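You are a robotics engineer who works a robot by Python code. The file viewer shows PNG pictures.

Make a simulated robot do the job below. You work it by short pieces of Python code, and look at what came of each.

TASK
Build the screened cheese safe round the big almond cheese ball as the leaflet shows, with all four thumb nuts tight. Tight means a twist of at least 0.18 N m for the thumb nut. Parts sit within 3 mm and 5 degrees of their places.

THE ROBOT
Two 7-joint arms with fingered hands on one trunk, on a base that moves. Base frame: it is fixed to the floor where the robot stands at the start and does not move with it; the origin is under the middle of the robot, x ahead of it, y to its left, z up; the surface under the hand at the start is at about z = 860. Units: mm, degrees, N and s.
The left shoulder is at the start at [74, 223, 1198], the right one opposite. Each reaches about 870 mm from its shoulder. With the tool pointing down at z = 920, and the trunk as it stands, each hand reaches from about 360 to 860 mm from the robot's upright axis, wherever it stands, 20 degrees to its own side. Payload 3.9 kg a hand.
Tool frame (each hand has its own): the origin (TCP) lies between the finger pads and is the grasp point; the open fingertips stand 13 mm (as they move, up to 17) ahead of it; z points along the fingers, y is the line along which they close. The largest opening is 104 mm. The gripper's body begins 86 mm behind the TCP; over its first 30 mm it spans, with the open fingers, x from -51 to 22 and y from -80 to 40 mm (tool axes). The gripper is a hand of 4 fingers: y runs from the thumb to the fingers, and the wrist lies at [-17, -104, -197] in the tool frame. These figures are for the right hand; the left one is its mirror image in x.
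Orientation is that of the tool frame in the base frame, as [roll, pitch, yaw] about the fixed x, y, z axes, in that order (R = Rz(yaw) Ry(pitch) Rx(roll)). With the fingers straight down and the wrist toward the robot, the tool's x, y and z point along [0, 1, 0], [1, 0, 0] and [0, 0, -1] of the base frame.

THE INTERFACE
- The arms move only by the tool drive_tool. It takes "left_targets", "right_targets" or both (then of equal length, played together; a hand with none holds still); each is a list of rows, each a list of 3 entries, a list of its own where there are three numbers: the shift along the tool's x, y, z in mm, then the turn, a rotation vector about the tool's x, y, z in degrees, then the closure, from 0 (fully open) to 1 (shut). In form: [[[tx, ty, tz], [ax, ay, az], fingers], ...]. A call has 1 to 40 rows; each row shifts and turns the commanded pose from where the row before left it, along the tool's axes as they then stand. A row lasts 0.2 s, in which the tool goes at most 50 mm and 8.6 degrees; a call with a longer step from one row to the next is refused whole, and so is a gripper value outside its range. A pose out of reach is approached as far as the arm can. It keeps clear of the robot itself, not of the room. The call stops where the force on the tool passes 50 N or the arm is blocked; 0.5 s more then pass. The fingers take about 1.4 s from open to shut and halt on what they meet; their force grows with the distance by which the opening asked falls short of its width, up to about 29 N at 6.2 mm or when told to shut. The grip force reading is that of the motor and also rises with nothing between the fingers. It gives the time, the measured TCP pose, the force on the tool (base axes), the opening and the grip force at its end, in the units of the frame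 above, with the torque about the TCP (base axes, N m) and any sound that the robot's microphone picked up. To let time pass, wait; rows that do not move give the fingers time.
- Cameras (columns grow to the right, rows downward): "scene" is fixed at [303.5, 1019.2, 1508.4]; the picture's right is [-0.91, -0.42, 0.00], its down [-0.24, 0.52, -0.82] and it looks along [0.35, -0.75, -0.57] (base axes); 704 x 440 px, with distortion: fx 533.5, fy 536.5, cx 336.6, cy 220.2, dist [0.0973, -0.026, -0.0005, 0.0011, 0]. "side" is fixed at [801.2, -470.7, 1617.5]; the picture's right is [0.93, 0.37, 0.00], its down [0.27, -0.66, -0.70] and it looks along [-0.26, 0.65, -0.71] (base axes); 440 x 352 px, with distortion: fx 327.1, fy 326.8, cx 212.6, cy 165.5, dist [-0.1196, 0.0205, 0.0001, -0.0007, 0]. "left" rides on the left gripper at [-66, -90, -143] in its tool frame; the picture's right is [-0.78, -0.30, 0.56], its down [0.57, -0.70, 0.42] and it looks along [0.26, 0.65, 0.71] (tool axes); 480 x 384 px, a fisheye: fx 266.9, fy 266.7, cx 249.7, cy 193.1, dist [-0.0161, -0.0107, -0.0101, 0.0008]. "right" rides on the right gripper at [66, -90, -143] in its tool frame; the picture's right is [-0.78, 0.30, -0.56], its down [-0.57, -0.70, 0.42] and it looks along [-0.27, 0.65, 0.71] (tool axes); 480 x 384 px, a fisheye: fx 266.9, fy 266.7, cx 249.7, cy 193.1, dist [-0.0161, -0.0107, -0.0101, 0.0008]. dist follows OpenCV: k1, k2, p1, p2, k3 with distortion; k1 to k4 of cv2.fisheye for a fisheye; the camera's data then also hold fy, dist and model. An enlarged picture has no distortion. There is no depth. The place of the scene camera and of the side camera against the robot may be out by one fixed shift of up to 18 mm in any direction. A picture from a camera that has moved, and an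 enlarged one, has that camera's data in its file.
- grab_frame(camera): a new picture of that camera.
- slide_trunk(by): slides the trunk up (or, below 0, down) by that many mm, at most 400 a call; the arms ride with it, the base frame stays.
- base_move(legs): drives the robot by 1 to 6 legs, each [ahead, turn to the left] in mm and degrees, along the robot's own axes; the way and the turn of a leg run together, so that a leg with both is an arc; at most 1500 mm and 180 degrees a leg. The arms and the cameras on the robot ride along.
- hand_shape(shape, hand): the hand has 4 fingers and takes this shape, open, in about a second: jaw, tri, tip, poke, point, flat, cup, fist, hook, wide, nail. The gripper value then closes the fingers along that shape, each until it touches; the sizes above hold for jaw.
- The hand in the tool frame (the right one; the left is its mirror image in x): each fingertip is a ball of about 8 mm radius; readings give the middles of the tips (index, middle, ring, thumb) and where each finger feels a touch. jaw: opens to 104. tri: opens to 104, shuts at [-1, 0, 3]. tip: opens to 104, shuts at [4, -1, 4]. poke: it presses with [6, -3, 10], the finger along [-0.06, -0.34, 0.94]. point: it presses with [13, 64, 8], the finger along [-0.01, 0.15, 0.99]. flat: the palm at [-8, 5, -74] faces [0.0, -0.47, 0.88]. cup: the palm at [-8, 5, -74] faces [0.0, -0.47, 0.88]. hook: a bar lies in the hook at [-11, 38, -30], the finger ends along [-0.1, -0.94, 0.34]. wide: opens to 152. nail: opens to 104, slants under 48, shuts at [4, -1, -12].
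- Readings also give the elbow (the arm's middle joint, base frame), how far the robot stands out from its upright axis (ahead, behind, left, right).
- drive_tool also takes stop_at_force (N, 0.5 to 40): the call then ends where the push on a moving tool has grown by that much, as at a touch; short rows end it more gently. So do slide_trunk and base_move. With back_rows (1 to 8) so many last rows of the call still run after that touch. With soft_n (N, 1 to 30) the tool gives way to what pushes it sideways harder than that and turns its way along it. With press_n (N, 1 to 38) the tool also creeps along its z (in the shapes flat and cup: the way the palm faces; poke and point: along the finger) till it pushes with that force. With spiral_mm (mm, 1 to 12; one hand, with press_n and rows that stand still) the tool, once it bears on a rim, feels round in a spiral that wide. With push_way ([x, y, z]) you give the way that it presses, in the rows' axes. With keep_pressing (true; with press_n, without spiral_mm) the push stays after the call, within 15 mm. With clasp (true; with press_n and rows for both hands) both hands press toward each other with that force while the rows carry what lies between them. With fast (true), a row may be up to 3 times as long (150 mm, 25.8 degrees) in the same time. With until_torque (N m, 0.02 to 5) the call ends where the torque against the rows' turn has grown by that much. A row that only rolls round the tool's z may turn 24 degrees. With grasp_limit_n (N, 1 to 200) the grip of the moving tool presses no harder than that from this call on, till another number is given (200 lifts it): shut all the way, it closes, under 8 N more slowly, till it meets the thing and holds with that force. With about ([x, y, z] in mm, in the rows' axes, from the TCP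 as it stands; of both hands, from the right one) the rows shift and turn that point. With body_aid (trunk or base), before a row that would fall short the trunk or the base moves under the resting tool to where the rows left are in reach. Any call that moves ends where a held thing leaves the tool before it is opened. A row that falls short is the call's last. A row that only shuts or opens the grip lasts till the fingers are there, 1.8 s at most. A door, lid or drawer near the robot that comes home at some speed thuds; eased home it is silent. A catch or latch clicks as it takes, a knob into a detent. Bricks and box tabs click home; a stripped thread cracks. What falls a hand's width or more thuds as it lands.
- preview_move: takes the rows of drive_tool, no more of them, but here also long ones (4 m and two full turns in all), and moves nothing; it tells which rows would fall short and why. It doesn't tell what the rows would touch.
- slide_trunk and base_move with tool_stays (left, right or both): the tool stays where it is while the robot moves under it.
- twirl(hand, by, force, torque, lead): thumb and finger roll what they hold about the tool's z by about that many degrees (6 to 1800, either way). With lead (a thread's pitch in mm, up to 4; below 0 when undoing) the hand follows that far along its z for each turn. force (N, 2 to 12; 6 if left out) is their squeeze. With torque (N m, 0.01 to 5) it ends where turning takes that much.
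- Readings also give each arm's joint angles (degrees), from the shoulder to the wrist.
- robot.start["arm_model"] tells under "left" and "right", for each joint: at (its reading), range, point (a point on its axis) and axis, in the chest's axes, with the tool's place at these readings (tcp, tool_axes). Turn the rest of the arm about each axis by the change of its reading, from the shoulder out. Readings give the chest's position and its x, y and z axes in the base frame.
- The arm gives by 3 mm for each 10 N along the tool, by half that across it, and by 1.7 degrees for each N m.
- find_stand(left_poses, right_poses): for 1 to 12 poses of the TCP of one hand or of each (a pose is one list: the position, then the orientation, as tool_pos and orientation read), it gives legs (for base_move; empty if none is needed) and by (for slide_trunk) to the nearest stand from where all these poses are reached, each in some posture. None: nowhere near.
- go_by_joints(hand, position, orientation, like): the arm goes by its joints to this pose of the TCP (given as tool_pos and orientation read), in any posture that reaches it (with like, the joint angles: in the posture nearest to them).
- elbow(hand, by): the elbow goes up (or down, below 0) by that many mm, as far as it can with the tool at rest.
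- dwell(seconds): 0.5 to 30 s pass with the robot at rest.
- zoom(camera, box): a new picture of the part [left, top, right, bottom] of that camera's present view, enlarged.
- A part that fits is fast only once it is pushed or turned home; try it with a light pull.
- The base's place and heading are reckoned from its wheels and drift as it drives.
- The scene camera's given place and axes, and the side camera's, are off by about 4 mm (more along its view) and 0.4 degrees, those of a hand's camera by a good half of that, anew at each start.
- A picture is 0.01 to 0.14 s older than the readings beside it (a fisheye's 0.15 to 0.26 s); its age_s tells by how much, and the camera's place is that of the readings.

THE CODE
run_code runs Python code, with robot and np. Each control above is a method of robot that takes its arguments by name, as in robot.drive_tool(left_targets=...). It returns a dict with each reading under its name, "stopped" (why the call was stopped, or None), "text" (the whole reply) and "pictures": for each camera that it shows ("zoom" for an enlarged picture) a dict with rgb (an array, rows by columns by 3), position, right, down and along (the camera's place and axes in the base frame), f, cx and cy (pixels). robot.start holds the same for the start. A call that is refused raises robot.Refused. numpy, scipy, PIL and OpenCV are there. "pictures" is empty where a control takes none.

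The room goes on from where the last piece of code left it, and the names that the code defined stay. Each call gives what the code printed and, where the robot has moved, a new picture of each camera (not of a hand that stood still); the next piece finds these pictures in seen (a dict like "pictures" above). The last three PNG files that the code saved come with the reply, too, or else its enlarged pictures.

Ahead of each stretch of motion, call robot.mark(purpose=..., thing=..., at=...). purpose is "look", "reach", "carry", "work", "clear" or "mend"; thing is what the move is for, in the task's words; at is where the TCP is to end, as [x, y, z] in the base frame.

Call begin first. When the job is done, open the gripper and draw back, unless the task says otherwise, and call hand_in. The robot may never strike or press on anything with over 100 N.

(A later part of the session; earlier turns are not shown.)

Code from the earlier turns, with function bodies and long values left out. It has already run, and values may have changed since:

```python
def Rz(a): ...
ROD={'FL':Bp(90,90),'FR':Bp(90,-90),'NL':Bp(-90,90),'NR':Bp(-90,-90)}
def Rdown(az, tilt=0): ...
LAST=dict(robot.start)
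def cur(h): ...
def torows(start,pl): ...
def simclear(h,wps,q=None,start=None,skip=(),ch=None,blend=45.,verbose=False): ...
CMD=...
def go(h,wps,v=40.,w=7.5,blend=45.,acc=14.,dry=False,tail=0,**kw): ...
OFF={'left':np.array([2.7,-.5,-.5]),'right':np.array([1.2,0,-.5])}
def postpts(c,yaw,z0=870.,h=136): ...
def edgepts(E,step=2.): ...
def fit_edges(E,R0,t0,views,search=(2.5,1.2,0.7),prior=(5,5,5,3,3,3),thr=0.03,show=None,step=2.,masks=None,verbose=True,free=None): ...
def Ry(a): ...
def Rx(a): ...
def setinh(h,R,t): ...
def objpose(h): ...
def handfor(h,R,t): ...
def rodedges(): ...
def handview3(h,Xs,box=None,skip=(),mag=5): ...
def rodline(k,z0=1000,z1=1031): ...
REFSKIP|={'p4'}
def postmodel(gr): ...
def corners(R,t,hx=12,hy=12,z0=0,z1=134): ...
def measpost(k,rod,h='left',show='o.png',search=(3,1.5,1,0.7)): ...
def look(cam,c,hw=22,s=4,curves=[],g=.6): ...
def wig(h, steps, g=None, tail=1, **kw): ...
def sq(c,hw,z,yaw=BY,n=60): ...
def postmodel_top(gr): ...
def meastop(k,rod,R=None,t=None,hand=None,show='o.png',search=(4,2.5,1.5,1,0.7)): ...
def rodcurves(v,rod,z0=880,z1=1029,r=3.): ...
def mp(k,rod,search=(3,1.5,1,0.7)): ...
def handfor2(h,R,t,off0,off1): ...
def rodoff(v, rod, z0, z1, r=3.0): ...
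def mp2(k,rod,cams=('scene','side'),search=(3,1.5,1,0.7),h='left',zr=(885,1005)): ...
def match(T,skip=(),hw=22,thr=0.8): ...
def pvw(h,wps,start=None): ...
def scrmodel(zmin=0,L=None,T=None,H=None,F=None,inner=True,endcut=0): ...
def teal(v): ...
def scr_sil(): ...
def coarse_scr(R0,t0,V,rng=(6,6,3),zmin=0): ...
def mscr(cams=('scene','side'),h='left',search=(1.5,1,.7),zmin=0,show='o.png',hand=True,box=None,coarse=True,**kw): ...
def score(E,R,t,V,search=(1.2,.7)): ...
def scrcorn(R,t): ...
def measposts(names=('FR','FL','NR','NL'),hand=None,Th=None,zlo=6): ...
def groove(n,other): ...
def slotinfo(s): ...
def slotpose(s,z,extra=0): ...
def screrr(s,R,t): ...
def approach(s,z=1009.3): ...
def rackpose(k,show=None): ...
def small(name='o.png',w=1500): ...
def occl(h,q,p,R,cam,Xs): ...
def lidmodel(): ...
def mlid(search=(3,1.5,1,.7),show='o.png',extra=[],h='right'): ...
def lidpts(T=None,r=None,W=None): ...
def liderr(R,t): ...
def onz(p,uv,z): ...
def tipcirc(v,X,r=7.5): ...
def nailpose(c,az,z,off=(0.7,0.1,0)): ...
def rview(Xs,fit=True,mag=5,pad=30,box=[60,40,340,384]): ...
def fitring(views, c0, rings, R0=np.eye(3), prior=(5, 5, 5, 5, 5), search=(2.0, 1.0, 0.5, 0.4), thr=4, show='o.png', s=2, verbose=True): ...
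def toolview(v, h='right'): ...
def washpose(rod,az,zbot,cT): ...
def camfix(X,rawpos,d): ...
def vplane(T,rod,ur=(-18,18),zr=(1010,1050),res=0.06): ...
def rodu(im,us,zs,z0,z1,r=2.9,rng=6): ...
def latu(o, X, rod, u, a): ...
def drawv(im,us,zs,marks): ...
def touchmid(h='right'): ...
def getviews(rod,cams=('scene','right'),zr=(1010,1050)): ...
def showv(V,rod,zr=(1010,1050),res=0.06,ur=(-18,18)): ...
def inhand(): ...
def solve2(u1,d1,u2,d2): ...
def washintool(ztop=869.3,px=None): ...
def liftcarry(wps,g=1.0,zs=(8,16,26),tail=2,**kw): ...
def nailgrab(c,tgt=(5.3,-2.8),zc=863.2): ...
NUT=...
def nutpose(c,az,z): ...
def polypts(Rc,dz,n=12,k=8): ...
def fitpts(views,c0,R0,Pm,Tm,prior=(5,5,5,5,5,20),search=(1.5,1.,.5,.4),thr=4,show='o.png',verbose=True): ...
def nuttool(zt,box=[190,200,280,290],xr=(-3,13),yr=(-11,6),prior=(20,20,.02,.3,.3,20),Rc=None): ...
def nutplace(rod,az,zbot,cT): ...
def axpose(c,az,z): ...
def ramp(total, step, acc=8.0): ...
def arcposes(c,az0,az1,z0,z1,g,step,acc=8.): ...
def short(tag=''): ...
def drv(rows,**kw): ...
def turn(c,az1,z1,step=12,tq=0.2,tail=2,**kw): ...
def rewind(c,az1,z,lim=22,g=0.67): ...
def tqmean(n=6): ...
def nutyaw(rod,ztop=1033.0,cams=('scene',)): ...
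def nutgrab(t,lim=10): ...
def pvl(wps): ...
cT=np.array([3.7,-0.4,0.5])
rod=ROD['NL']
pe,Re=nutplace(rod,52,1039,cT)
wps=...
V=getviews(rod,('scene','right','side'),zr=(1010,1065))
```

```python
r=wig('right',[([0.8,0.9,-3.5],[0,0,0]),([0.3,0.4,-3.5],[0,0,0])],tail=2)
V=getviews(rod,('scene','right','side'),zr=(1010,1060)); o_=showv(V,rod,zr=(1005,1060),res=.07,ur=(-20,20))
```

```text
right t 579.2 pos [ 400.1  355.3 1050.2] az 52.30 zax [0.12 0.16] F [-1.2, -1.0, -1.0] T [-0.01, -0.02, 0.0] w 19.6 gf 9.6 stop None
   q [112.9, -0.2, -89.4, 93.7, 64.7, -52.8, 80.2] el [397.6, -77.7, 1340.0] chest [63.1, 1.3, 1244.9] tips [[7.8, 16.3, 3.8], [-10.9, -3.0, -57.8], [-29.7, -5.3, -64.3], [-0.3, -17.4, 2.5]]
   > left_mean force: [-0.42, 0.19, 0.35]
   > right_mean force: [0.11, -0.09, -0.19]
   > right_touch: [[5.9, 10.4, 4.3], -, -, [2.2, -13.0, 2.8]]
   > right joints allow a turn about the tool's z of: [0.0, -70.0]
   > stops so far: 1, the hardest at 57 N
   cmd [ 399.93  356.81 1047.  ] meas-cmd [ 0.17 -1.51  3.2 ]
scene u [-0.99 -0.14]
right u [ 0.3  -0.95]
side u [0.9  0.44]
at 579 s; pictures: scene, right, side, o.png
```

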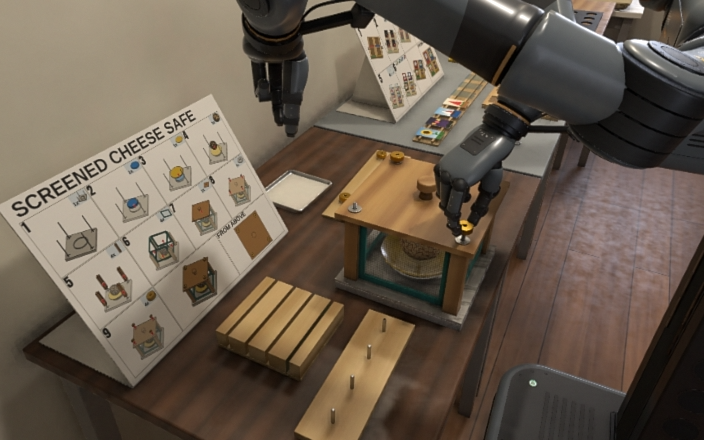

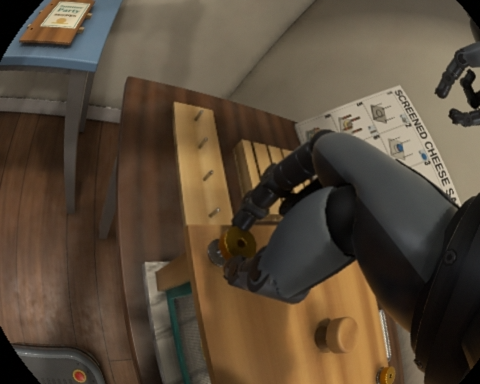

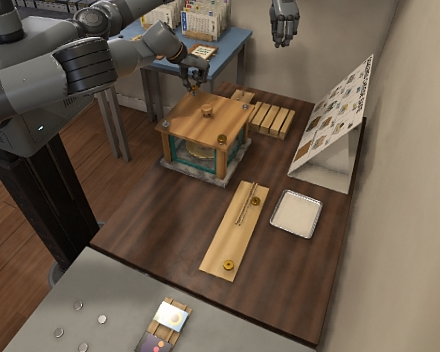

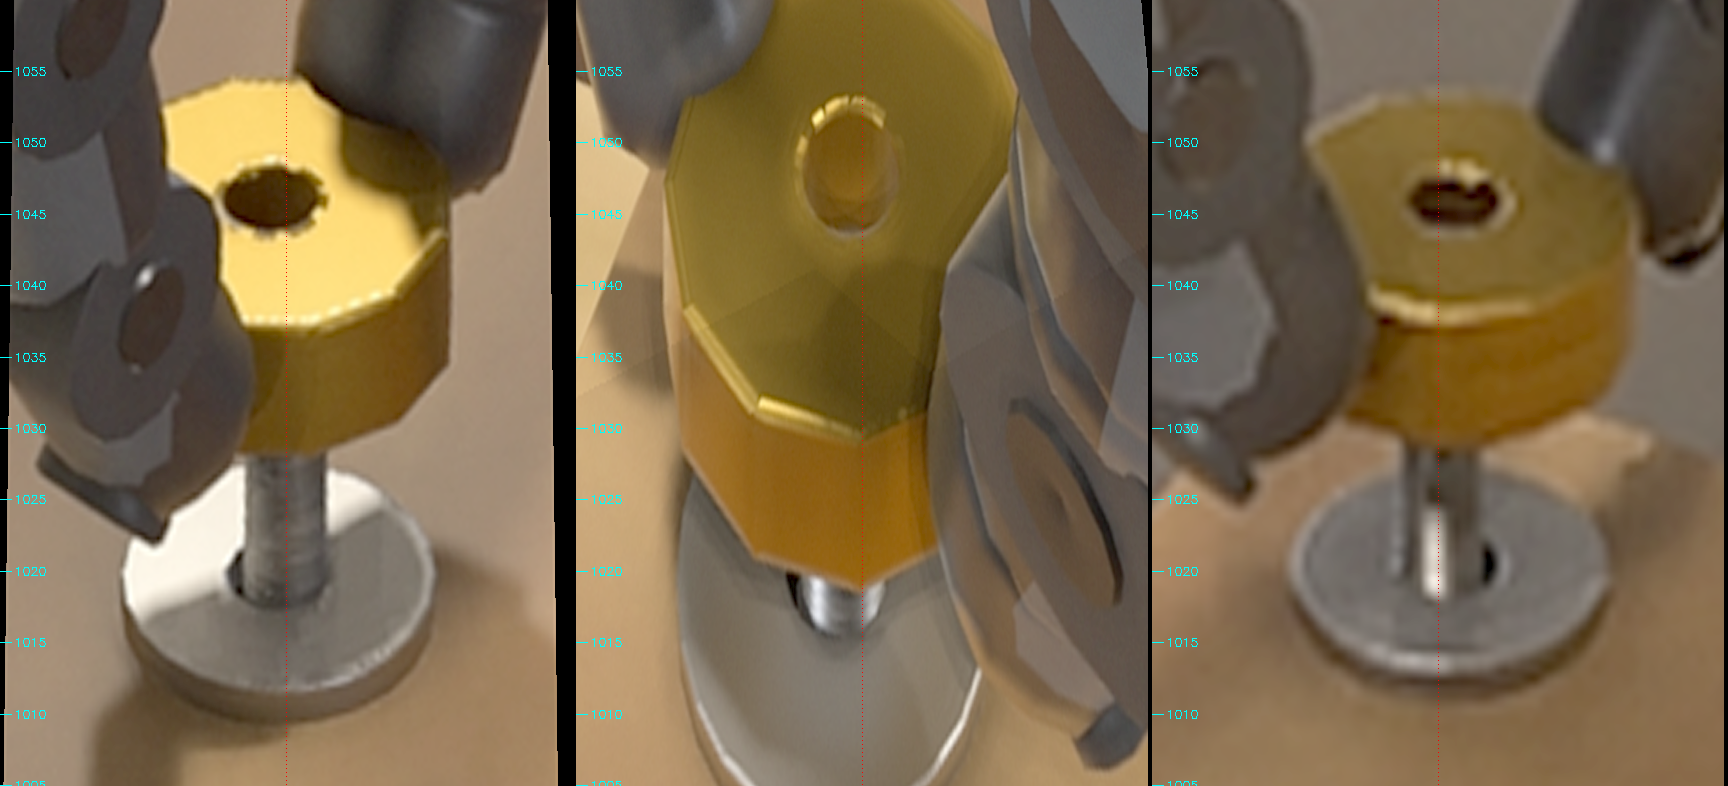

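```python
robot.mark(purpose='carry',thing='thumb nut',at=[399,357,1038])
r=wig('right',[([-0.5,0.2,-1.5],[0,0,0])]+[([0,0,-1.8],[0,0,0])]*3+[([0,0,-0.9],[0,0,0])]*5,tail=0,stop_at_force=2.5)
V=getviews(rod,('scene','right','side'),zr=(1010,1060)); o_=showv(V,rod,zr=(1005,1060),res=.07,ur=(-20,20))
```

```text
resync; cmd was [ 399.43  357.01 1035.6 ]
right t 581.7 pos [ 399.8  355.3 1040.3] az 52.50 zax [0.06 0.08] F [-0.7, -0.3, 1.1] T [0.07, 0.03, 0.06] w 19.6 gf 9.8 stop stopped in row 9 (right hand): the force on the tool changed by as much as was asked; the commanded pose now lies on the row's line, as far along as the tool got
   q [112.1, -0.8, -90.3, 93.4, 63.4, -52.3, 81.0] el [402.8, -74.6, 1330.4] chest [63.0, 1.1, 1244.9] tips [[7.7, 14.1, 3.1], [-10.9, -3.0, -57.8], [-29.7, -5.3, -64.3], [0.1, -16.5, 2.7]]
   > right_touch: [[7.1, 10.4, 2.7], -, -, [1.0, -13.2, 1.1]]
   > right joints allow a turn about the tool's z of: [0.0, -70.0]
   > stops so far: 1, the hardest at 57 N
   > stopped in row 9 (right hand): the force on the tool changed by as much as was asked; the commanded pose now lies on the row's line, as far along as the tool got
   cmd [ 398.66  355.39 1038.93] meas-cmd [ 1.14 -0.09  1.37]
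scene u [-0.99 -0.14]
right u [ 0.3  -0.95]
side u [0.9  0.44]
at 582 s; pictures: scene, right, side, o.png
```

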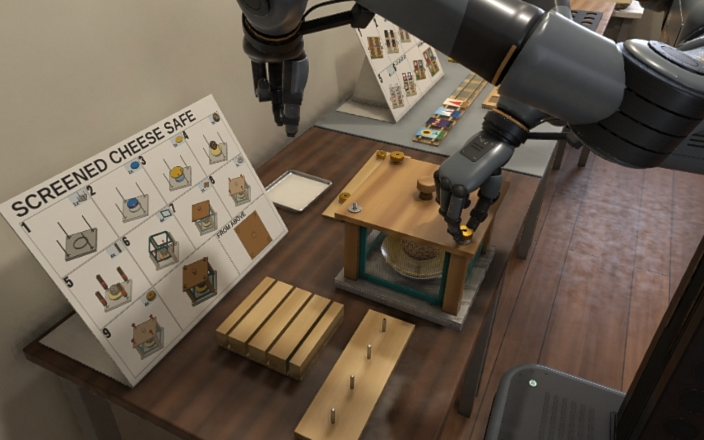

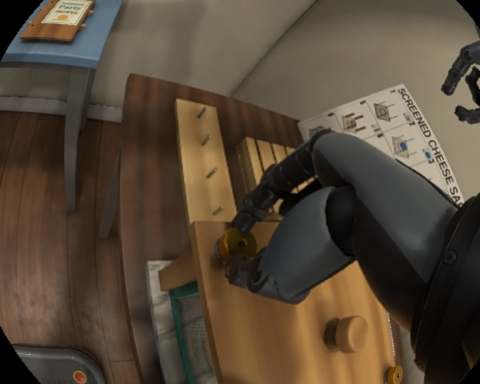

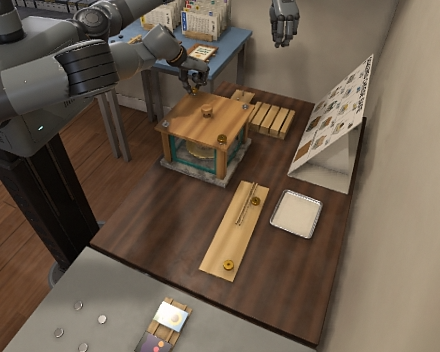

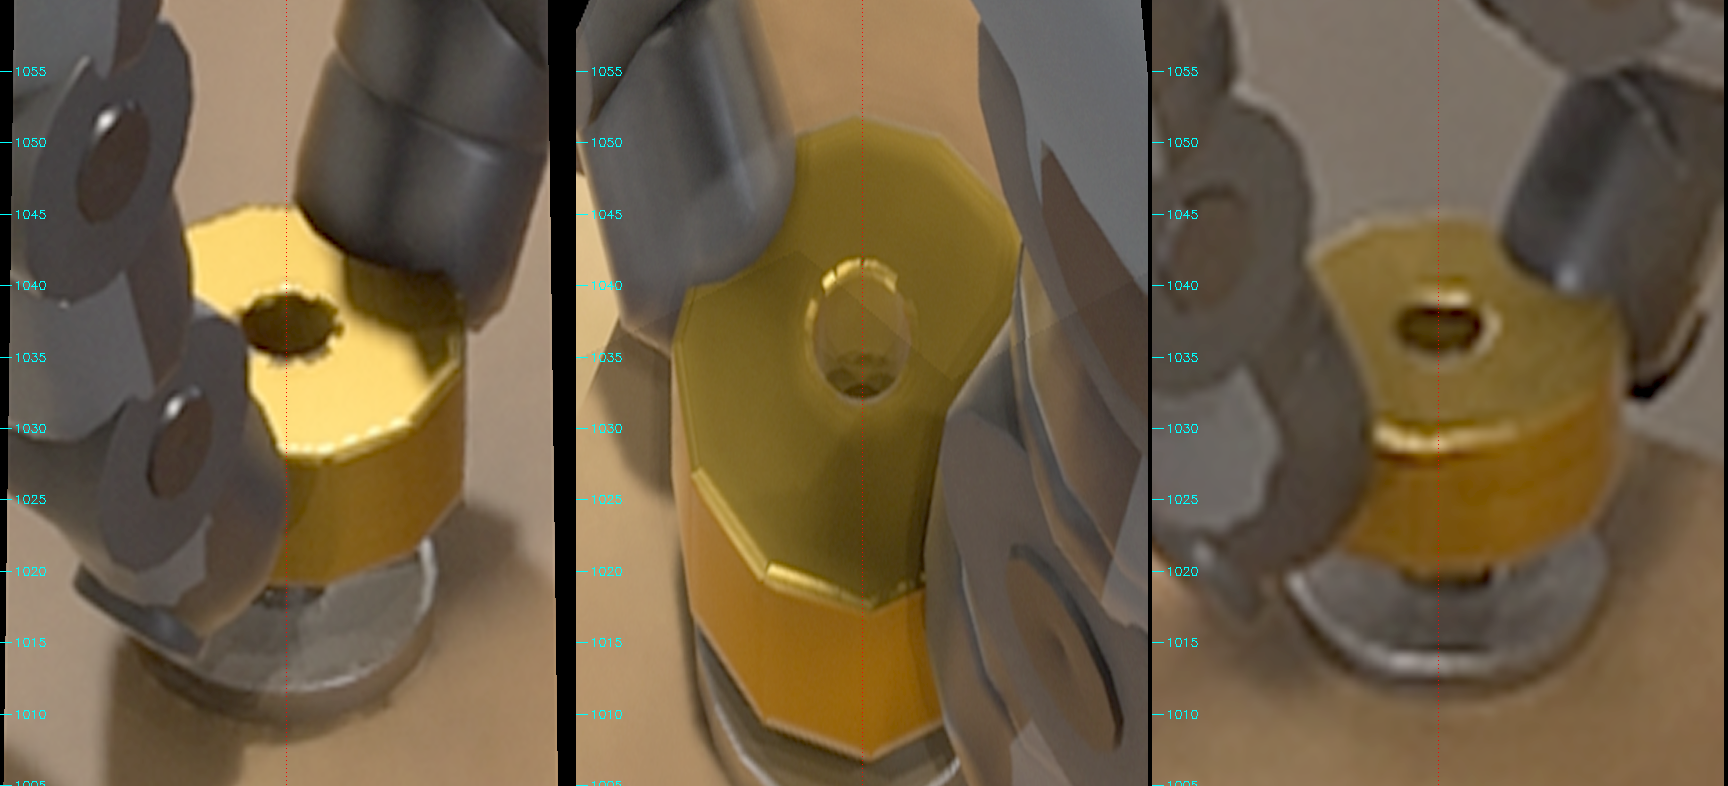

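```python
p0,R0_=CMD['right']
pn,Rn=nutpose(NUT['n1']+[-0.5,1.2],74,897); print(pn)
wps=[(p0+[0,0,45],R0_,0.63),(np.array([450,310,1098.]),Rdown(56),0.63),(np.array([600,195,1095.]),Rdown(66),0.63),(pn+[-6,6,120],Rn,0.63),(pn,Rn,0.63)]
simclear('right',wps+[(pn-[0,0,16],Rn,0.63)],skip=('rodNL',)); go('right',wps,v=38,blend=25,dry=True)
robot.mark(purpose='clear',thing='thumb nut',at=(p0+[0,0,45]).round().tolist())
r=drv([[[0,0,0],[0,0,0],0.63]])
robot.mark(purpose='reach',thing='thumb nut',at=[697,116,881])
r=go('right',wps,v=38,blend=25,tail=2)
p,R=cur('right'); zt=p[2]+OFF['right'][2]-880.2-0.7
t,Rn_,_=nuttool(zt); t2,_,_=nuttool(zt,prior=(20,20,20,.3,.3,20))
```

```text
[697.05 117.08 897.  ]
 clear [(75, 'lid', 'cam', [697.0, 117.0, 881.0]), (87, 'post1', 'knuck', [400.0, 355.0, 1050.0]), (90, 'post4', 'cam', [697.0, 117.0, 881.0])] 
  end q [ 77.  18. -84.  59. 101. -39. -26.] el [ 435. -210. 1192.] margins [56. 23. 58. 44. 62. 61. 92.]
18 rows; every row is in reach
right t 587.3 pos [695.9 117.7 897.4] az 73.80 zax [0.03 0.1 ] F [-0.5, 1.0, 0.1] T [-0.02, 0.01, 0.0] w 38.1 gf 0.0 stop None
   q [77.0, 19.3, -82.8, 62.7, 98.7, -39.8, -23.4] el [435.9, -218.6, 1199.6] chest [64.0, 1.2, 1247.4] tips [[9.4, 26.4, 4.9], [-10.8, -3.8, -46.3], [-29.6, -6.5, -54.3], [0.7, -27.5, 2.0]]
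   > left_mean force: [-0.17, -0.12, -0.03]
   > right_mean force: [-0.07, -0.26, 0.31]
   > right joints allow a turn about the tool's z of: [10.0, -20.0]
   > stops so far: 1, the hardest at 57 N
   cmd [697.05 117.08 897.  ] meas-cmd [-1.15  0.62  0.4 ]
centre [ 2.75 -0.38 16.  ] axis(deg) [ 2.03 -1.71] yaw 22.4 inl [(79, 94)]
centre [ 2.81 -0.47 15.85] axis(deg) [ 2.12 -1.73] yaw 22.4 inl [(79, 94)]
at 587 s; pictures: scene, right, side, o.png
```

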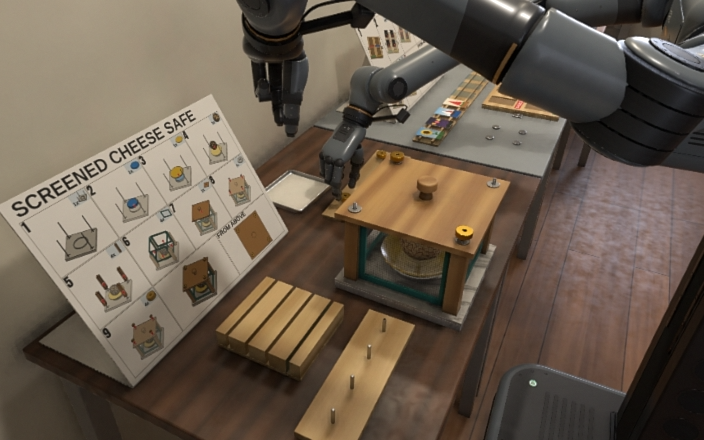

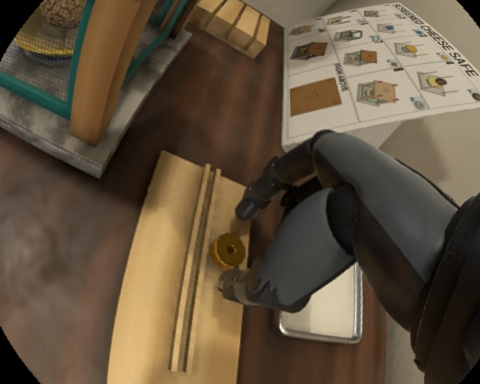

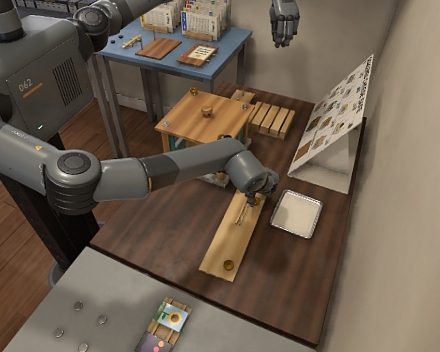

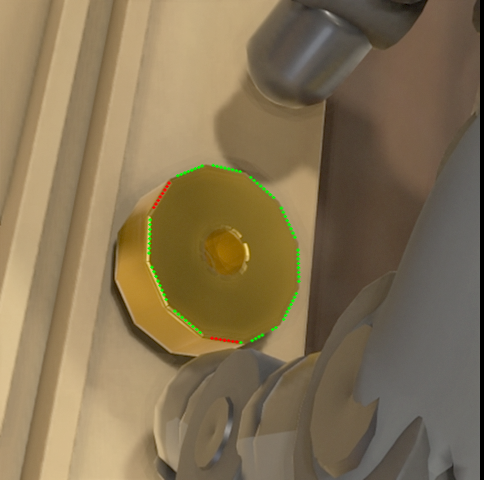

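```python
r=nutgrab([2.8,-0.45,15.9]); REFSKIP.add('n1')
t,Rn_,_=nuttool(0.5,prior=(20,20,.02,8,8,20))
cT=np.array([3.7,-0.4,0.5]); rod=ROD['FL']
pe,Re=nutplace(rod,58,1039,cT); print(pe)
wps=[(np.array([690,125,1030.]),Rdown(70),1.0),(np.array([635,240,1092.]),Rdown(62),1.0),(pe+[0,0,28],Re,1.0),(pe,Re,1.0)]
simclear('right',[(CMD['right'][0]+[0,0,26],CMD['right'][1],1.0)]+wps); go('right',wps,dry=True)
```

```text
d [  1.95   1.36 -15.  ]
right t 588.5 pos [699.6 118.  883.2] az 73.80 zax [0.03 0.1 ] F [0.4, 0.3, 0.3] T [-0.04, -0.03, 0.01] w 38.1 gf 0.0 stop None
   q [76.8, 17.1, -83.9, 59.0, 100.8, -38.9, -26.1] el [436.9, -206.1, 1192.8] chest [63.8, -0.1, 1247.1] tips [[9.4, 26.4, 4.9], [-10.8, -3.8, -46.3], [-29.6, -6.5, -54.3], [0.7, -27.5, 2.0]]
   > right joints allow a turn about the tool's z of: [0.0, -20.0]
   > stops so far: 1, the hardest at 57 N
   cmd [699.01 118.45 882.  ] meas-cmd [ 0.59 -0.45  1.2 ]
grab t 590.3 pos [699.8 117.8 883.2] az 73.8 F [0.12, 0.18, 0.06] T [0.01, 0.02, 0.02] w 17.2 gf 10.0 touch [[6.5, 8.5, 3.2], [0.8, -13.5, 3.0]] | stop None []
centre [ 6.39 -4.67  0.5 ] axis(deg) [ 1.08 -3.12] yaw 18.6 inl [(67, 74)]
[ 578.77  346.46 1054.  ]
 clear [(72, 'rodFL', 'knuck', [579.0, 346.0, 1054.0]), (76, 'lid', 'cam', [700.0, 118.0, 892.0]), (90, 'post3', 'knuck', [579.0, 346.0, 1054.0])] 
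  end q [106.  -3. -89.  62.  87. -43.  35.] el [ 405.  -74. 1303.] margins [ 63.  20.  58.  58.  63.  70. 137.]
14 rows; every row is in reach
at 590 s; pictures: scene, right, side, o.png
```

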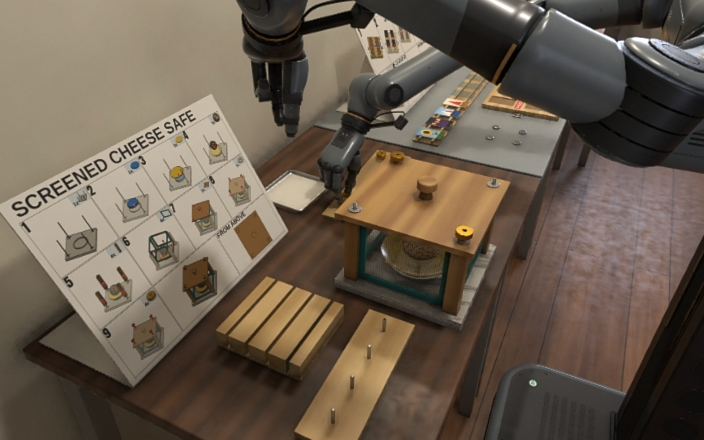

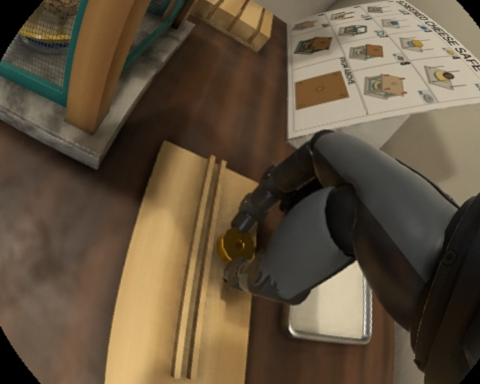

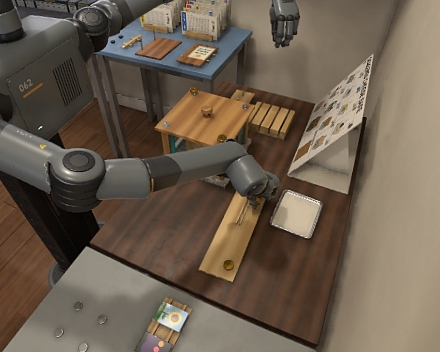

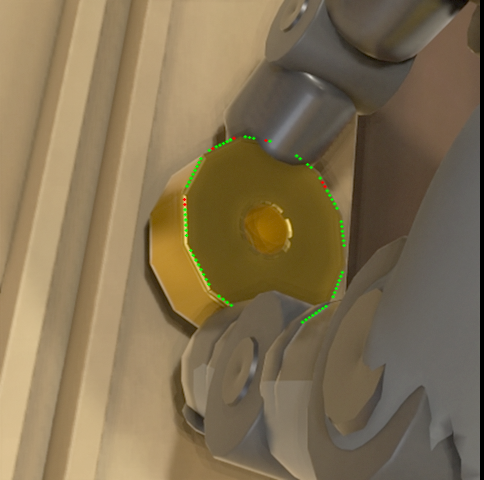

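```python
print(LAST['right_fingertips'],LAST['right_touch'])
Pm,Tm=polypts(13,0)
z=robot.zoom(camera='right',box=[200,205,280,285])['pictures']['zoom']; tv=toolview(z)
for z0 in(0,2,4):
    o=tv['position']; c0=np.array([6.39,-4.67,0.5]); c0=o+(c0-o)*(z0-o[2])/(c0[2]-o[2])
    fitpts([tv],c0,Rz(18.6),Pm,Tm,prior=(20,20,20,.5,.5,20),search=(.6,.4,.3))
```

```text
[[8.0, 13.9, 4.7], [-11.0, -3.2, -52.9], [-30.0, -6.5, -61.9], [-1.5, -19.8, 2.9]] [[6.5, 8.5, 3.2], None, None, [0.8, -13.5, 3.0]]
centre [ 5.86 -3.86  1.79] axis(deg) [ 0.44 -2.45] yaw 19.0 inl [(69, 76)]
centre [ 5.77 -3.77  1.95] axis(deg) [ 0.86 -1.95] yaw 19.2 inl [(66, 75)]
centre [ 5.4  -3.47  2.56] axis(deg) [ 2.02 -0.47] yaw 19.0 inl [(72, 78)]
at 590 s; pictures: o.png
```

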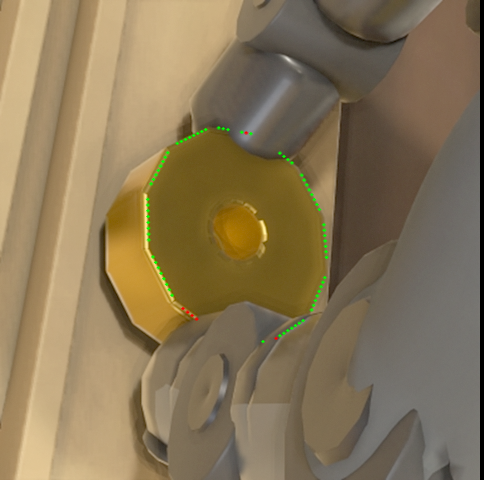

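```python
cT=np.array([4.9,-2.0,1.8]); rod=ROD['FL']
pe,Re=nutplace(rod,55,1038,cT); print(pe)
wps=[(np.array([690,125,1030.]),Rdown(70),1.0),(np.array([635,240,1092.]),Rdown(62),1.0),(pe+[0,0,28],Re,1.0),(pe,Re,1.0)]
robot.mark(purpose='carry',thing='thumb nut',at=pe.round().tolist())
r=liftcarry(wps,zs=(5,14,28))
V=getviews(rod,('scene','right','side'),zr=(1010,1065)); o_=showv(V,rod,zr=(1005,1065),res=.07,ur=(-20,20))
```

```text
[ 580.58  346.91 1054.3 ]
right t 594.4 pos [ 579.7  345.9 1053.7] az 54.90 zax [-0.08  0.06] F [0.1, -0.4, -0.7] T [0.02, -0.02, -0.04] w 18.1 gf 9.5 stop None
   q [106.4, -2.7, -89.8, 62.4, 85.0, -43.9, 39.8] el [405.7, -72.3, 1304.9] chest [63.5, 1.0, 1246.4] tips [[8.0, 13.9, 4.7], [-11.5, -1.4, -57.2], [-30.8, -3.7, -63.8], [0.0, -20.1, 2.8]]
   > left_mean force: [0.11, 0.06, 0.31]
   > right_mean force: [0.18, 0.06, -0.34]
   > right_touch: [[6.7, 9.3, 3.9], -, -, [1.7, -14.0, 3.0]]
   > right joints allow a turn about the tool's z of: [10.0, -30.0]
   > stops so far: 1, the hardest at 57 N
   cmd [ 580.58  346.91 1054.3 ] meas-cmd [-0.88 -1.01 -0.6 ]
scene u [-0.93 -0.38]
right u [ 0.34 -0.94]
side u [0.97 0.26]
at 594 s; pictures: scene, right, side, o.png
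```

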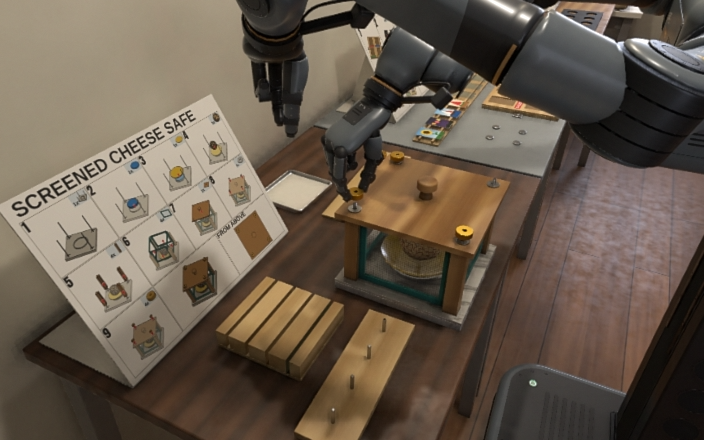

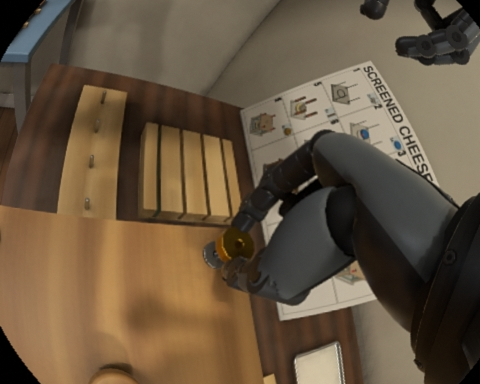

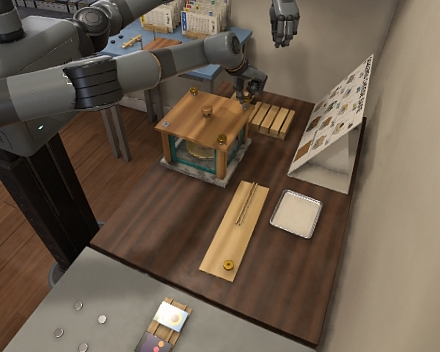

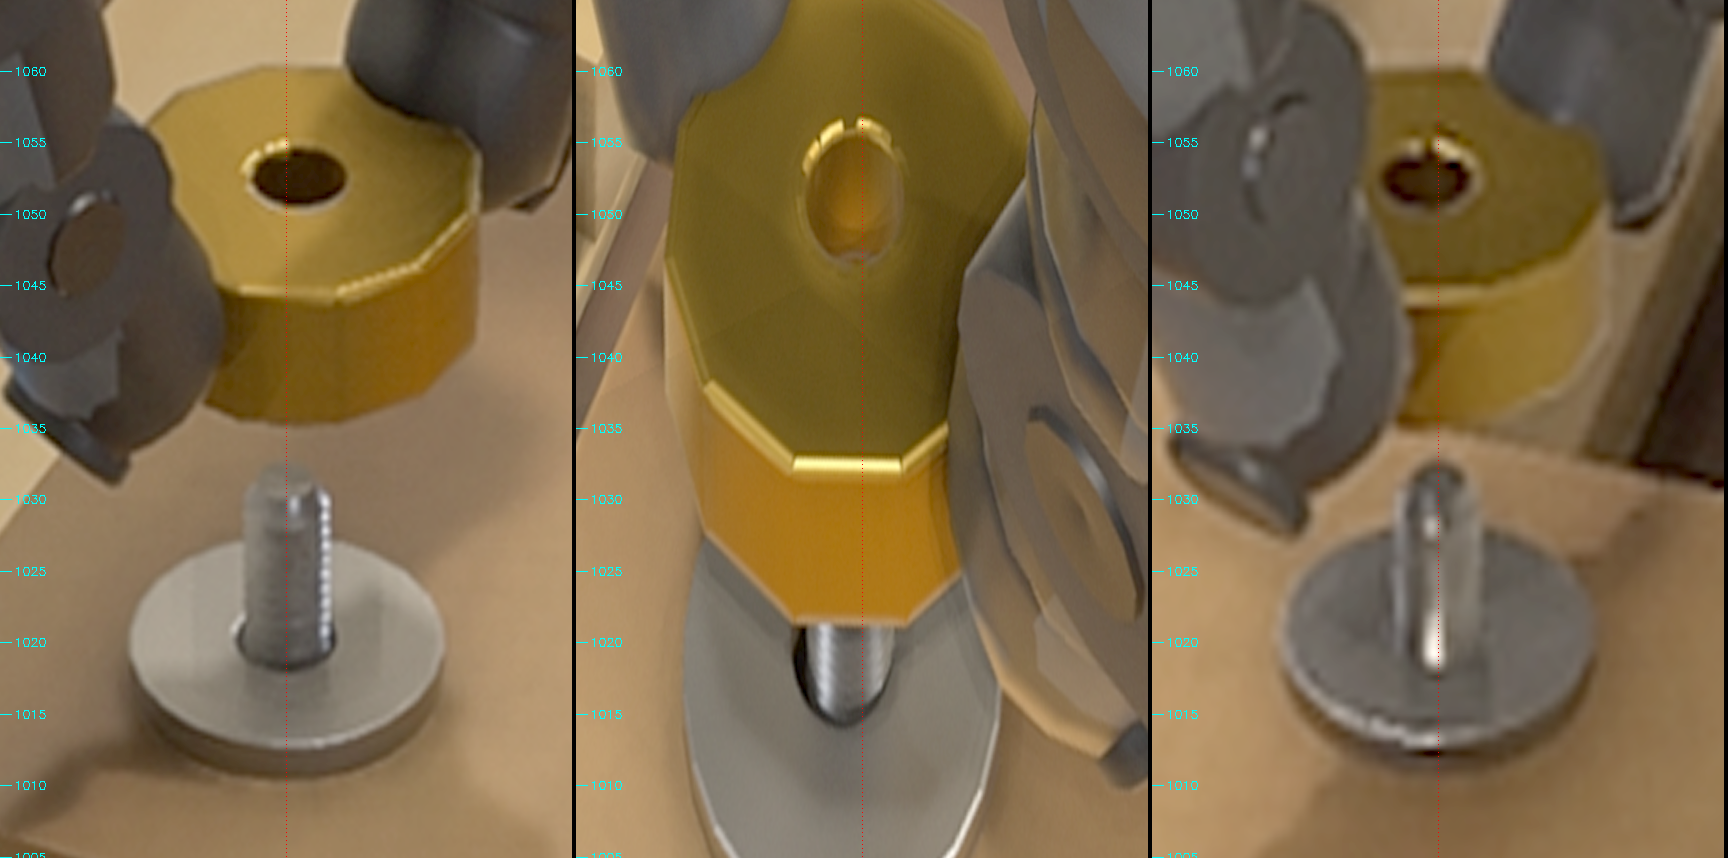

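```python
robot.mark(purpose='carry',thing='thumb nut',at=[581,347,1039])
r=wig('right',[([0.1,0.2,-3.5],[0,0,0]),([0,0,-3.5],[0,0,0])]+[([0,0,-1.8],[0,0,0])]*3+[([0,0,-0.9],[0,0,0])]*6,tail=0,stop_at_force=2.5)
V=getviews(rod,('scene','right','side'),zr=(1010,1060)); o_=showv(V,rod,zr=(1005,1060),res=.07,ur=(-20,20))
```

```text
resync; cmd was [ 580.68  347.11 1036.5 ]
right t 597.3 pos [ 580.2  347.  1038.6] az 54.90 zax [-0.11  0.2 ] F [1.0, 0.8, 0.6] T [0.04, -0.02, 0.0] w 17.6 gf 9.8 stop stopped in row 11 (right hand): the force on the tool changed by as much as was asked; the commanded pose now lies on the row's line, as far along as the tool got
   q [104.9, -3.6, -90.8, 61.8, 83.5, -42.8, 40.5] el [406.0, -70.1, 1297.3] chest [63.6, 0.7, 1246.4] tips [[7.6, 13.2, 3.5], [-11.5, -1.4, -57.2], [-30.8, -3.7, -63.8], [-0.1, -18.2, 1.6]]
   > right_touch: [[7.1, 9.4, 4.9], -, -, [1.0, -13.7, 1.5]]
   > right joints allow a turn about the tool's z of: [10.0, -20.0]
   > stops so far: 1, the hardest at 57 N
   > stopped in row 11 (right hand): the force on the tool changed by as much as was asked; the commanded pose now lies on the row's line, as far along as the tool got
   cmd [ 580.32  346.81 1038.78] meas-cmd [-0.12  0.19 -0.18]
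scene u [-0.93 -0.38]
right u [ 0.33 -0.94]
side u [0.97 0.26]
at 597 s; pictures: scene, right, side, o.png
```

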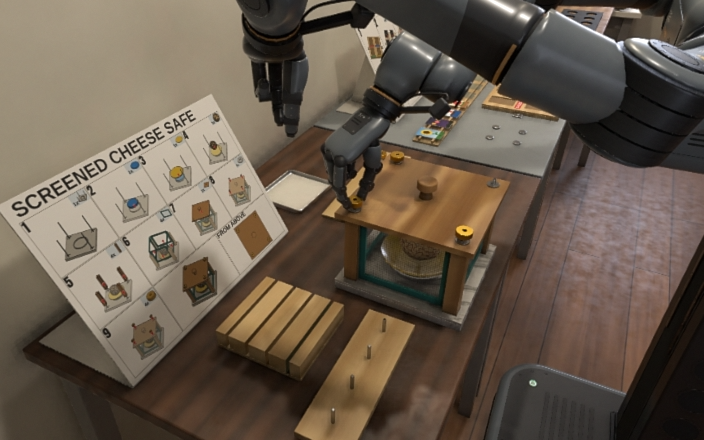

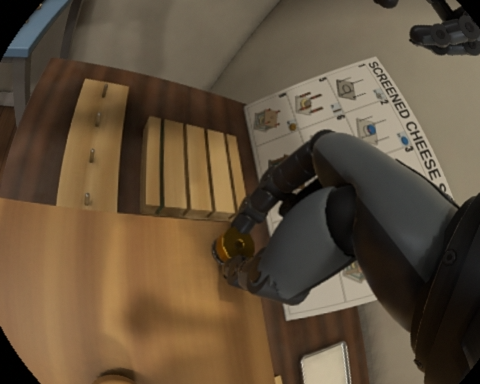

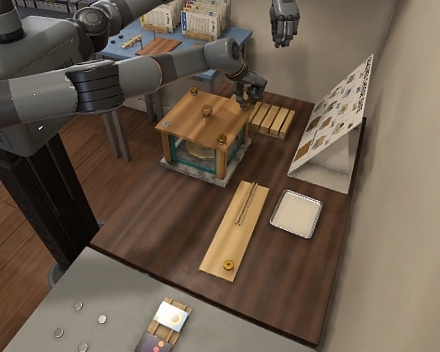

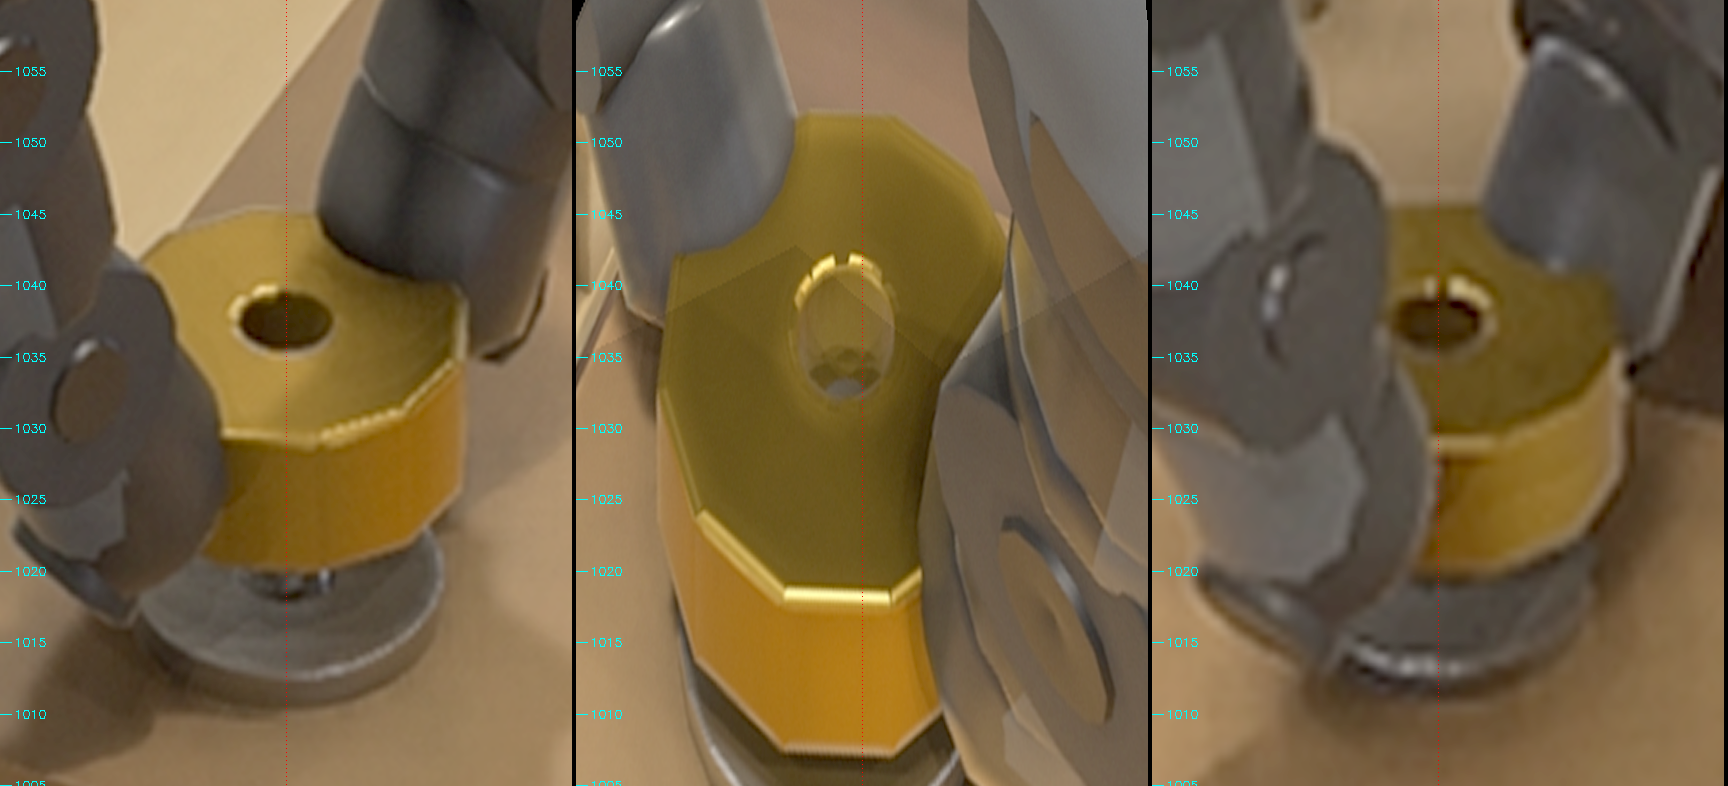

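```python
p0,R0_=CMD['right']
pn,Rn=nutpose(NUT['n4']+[0,1.5],45,897); print(pn)
wps=[(p0+[0,0,42],R0_,0.63),(np.array([650,170,1085.]),Rdown(50),0.63),(pn+[-4,20,100],Rn,0.63),(pn,Rn,0.63)]
simclear('right',wps+[(pn-[0,0,16],Rn,0.63)],skip=('rodFL',)); go('right',wps,v=38,blend=25,dry=True)
robot.mark(purpose='clear',thing='thumb nut',at=(p0+[0,0,42]).round().tolist())
r=drv([[[0,0,0],[0,0,0],0.63]])
robot.mark(purpose='reach',thing='thumb nut',at=[694,-102,881])
r=go('right',wps,v=38,blend=25,tail=2)
p,R=cur('right'); zt=p[2]+OFF['right'][2]-880.2-0.7
t,Rn_,_=nuttool(zt); t2,_,_=nuttool(zt,prior=(20,20,20,.3,.3,20))
```

```text
[ 693.91 -102.07  897.  ]
 clear [(78, 'lid', 'knuck', [580.0, 347.0, 1048.0]), (85, 'post3', 'knuck', [580.0, 347.0, 1048.0]), (90, 'knob', 'thumb', [580.0, 347.0, 1048.0])] 
  end q [  79.   55. -104.   95.   70.  -20.   27.] el [ 395. -380. 1254.] margins [ 62.  20.  43.  39.  78.  69. 130.]
19 rows; every row is in reach
right t 603.1 pos [ 693.8 -101.7  898.7] az 45.10 zax [-0.07  0.21] F [0.0, -0.7, 1.1] T [0.03, -0.02, -0.03] w 38.4 gf 0.1 stop None
   q [80.5, 56.7, -102.1, 97.3, 73.7, -22.6, 23.7] el [389.8, -385.5, 1257.4] chest [64.2, 0.9, 1237.5] tips [[8.9, 25.4, 3.8], [-11.0, -3.5, -45.6], [-29.6, -6.8, -54.0], [-0.1, -28.0, 2.9]]
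   > left_mean force: [-0.17, 0.27, 0.16]
   > right_mean force: [0.15, 0.19, -0.01]
   > right joints allow a turn about the tool's z of: [0.0, 0.0]
   > stops so far: 1, the hardest at 57 N
   cmd [ 693.91 -102.07  897.  ] meas-cmd [-0.11  0.37  1.7 ]
centre [ 3.79 -3.22 17.3 ] axis(deg) [ 1.14 -3.33] yaw 27.4 inl [(78, 92)]
centre [ 2.94 -1.97 19.53] axis(deg) [ 0.21 -2.38] yaw 28.1 inl [(81, 93)]
at 603 s; pictures: scene, right, side, o.png
```

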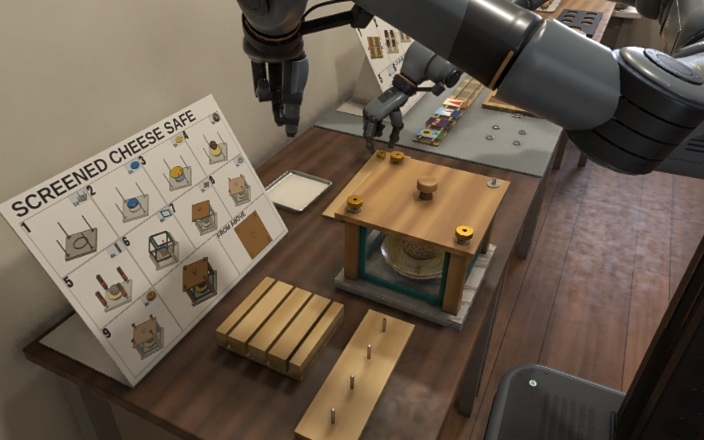

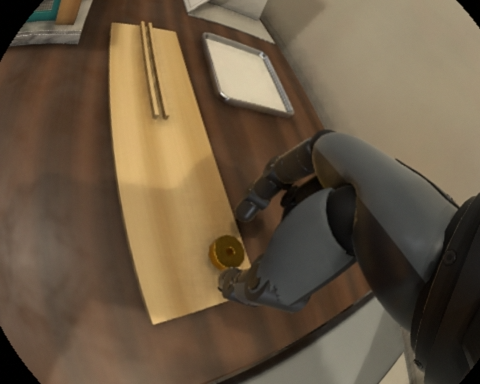

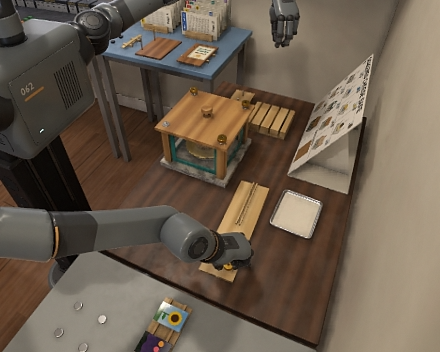

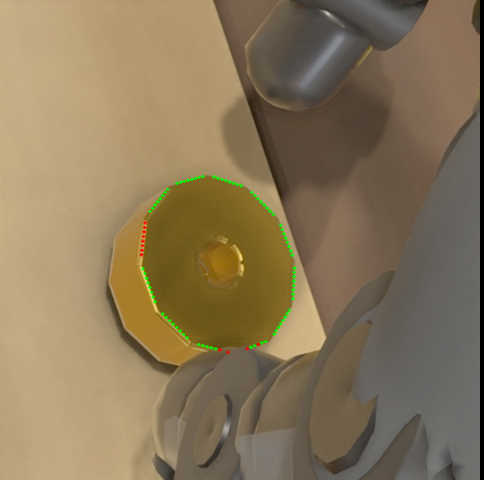

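```python
r=nutgrab([3.4,-2.2,18.2]); REFSKIP.add('n4')
print(LAST['right_fingertips'])
t,Rn_,_=nuttool(1.0,prior=(20,20,5,1,1,20))
```

```text
d [  0.71  -0.57 -17.3 ]
right t 604.2 pos [ 694.8 -101.3  880.2] az 45.20 zax [-0.    0.28] F [-0.6, 0.2, 2.9] T [0.05, 0.02, 0.04] w 38.2 gf 0.1 stop None
   q [78.6, 54.7, -103.1, 94.8, 71.4, -20.5, 24.8] el [393.0, -380.1, 1248.8] chest [64.6, 0.1, 1242.7] tips [[8.9, 25.4, 3.8], [-11.0, -3.5, -45.6], [-29.6, -6.8, -54.0], [-0.1, -28.0, 2.9]]
   > right_touch: [[13.9, 27.3, 12.8], -, -, -]
   > right joints allow a turn about the tool's z of: [160.0, 0.0]
   > stops so far: 1, the hardest at 57 N
   cmd [ 694.61 -102.64  879.7 ] meas-cmd [0.19 1.34 0.5 ]
grab t 606.1 pos [ 692.3 -103.1  881. ] az 45.1 F [-0.37, 0.31, 2.21] T [0.02, 0.02, -0.03] w 19.3 gf 10.0 touch [[8.0, 9.2, 5.4], [-0.9, -14.0, 2.8]] | stop None []
[[8.2, 13.8, 4.5], [-11.0, -4.1, -53.6], [-30.2, -7.2, -61.8], [-0.9, -20.8, 2.2]]
centre [-0.15  1.76  3.4 ] axis(deg) [-0.4  -0.25] yaw 18.7 inl [(66, 82)]
at 606 s; pictures: scene, right, side, o.png
```

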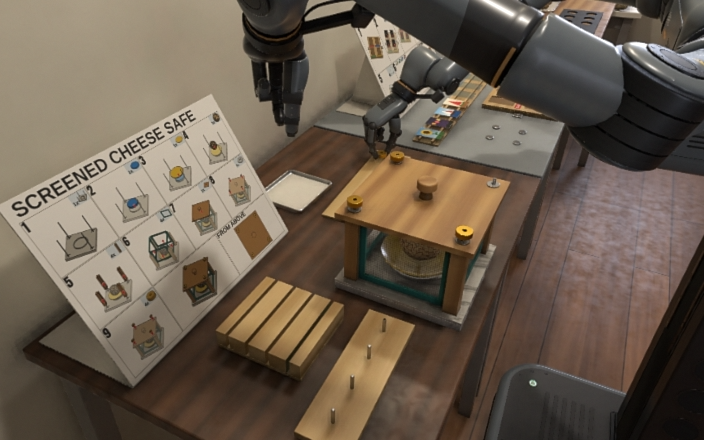

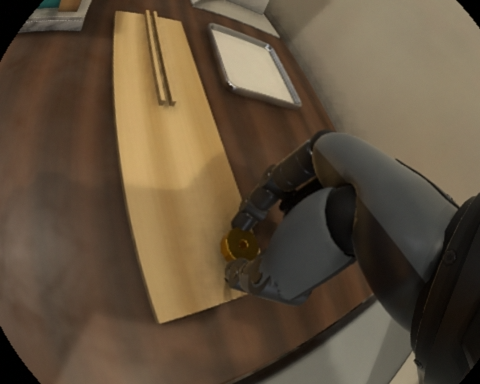

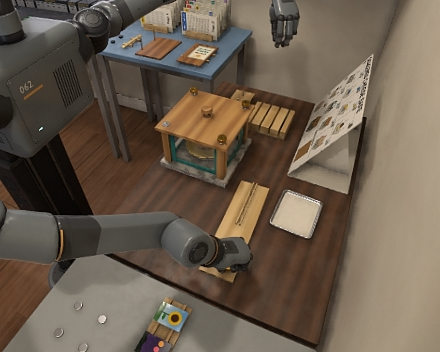

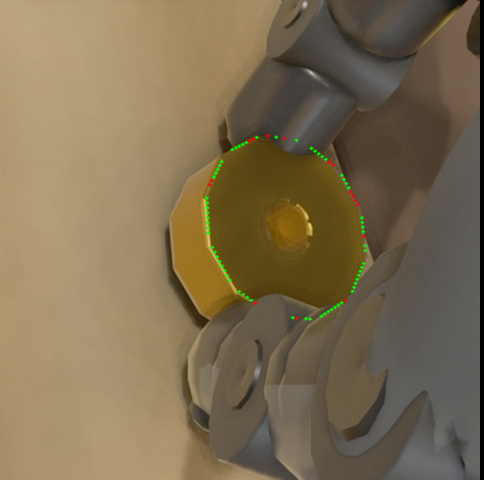

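```python
def rng(h,P0,az0,lead=[]):
    out=[]
    for sgn in(1,-1):
        best=az0
        for a in range(10,200,10):
            az=az0+sgn*a; n=int(np.ceil(a/60))
            wps=lead+[(P0+[0,0,60],Rdown(az0),0.66),(P0,Rdown(az0),0.66)]+[(P0,Rdown(az0+sgn*a*(i+1)/n),0.66) for i in range(n)]
            t=robot.preview_move(**{h+'_targets':torows(CMD[h],wps)})['text'].split('\n')[0]
            if 'every row' not in t: break
            best=az
        out.append(best)
    return out
for dx in(0,60,100):
    print(dx,'NR',rng('right',np.r_[ROD['NR'][:2]+[dx,0],1036.],50,[(np.array([680,-90,1050.]),Rdown(45),1.0)]),'NL',rng('left',np.r_[ROD['NL'][:2]+[dx,0],1036.],-60),'FL',rng('left',np.r_[ROD['FL'][:2]+[dx,0],1036.],-55))
```

```text
0 NR [240, -50] NL [-40, -230] FL [135, -215]
60 NR [240, -60] NL [-20, -230] FL [135, -205]
100 NR [210, -70] NL [130, -220] FL [135, -145]
at 606 s; pictures: scene, side
```

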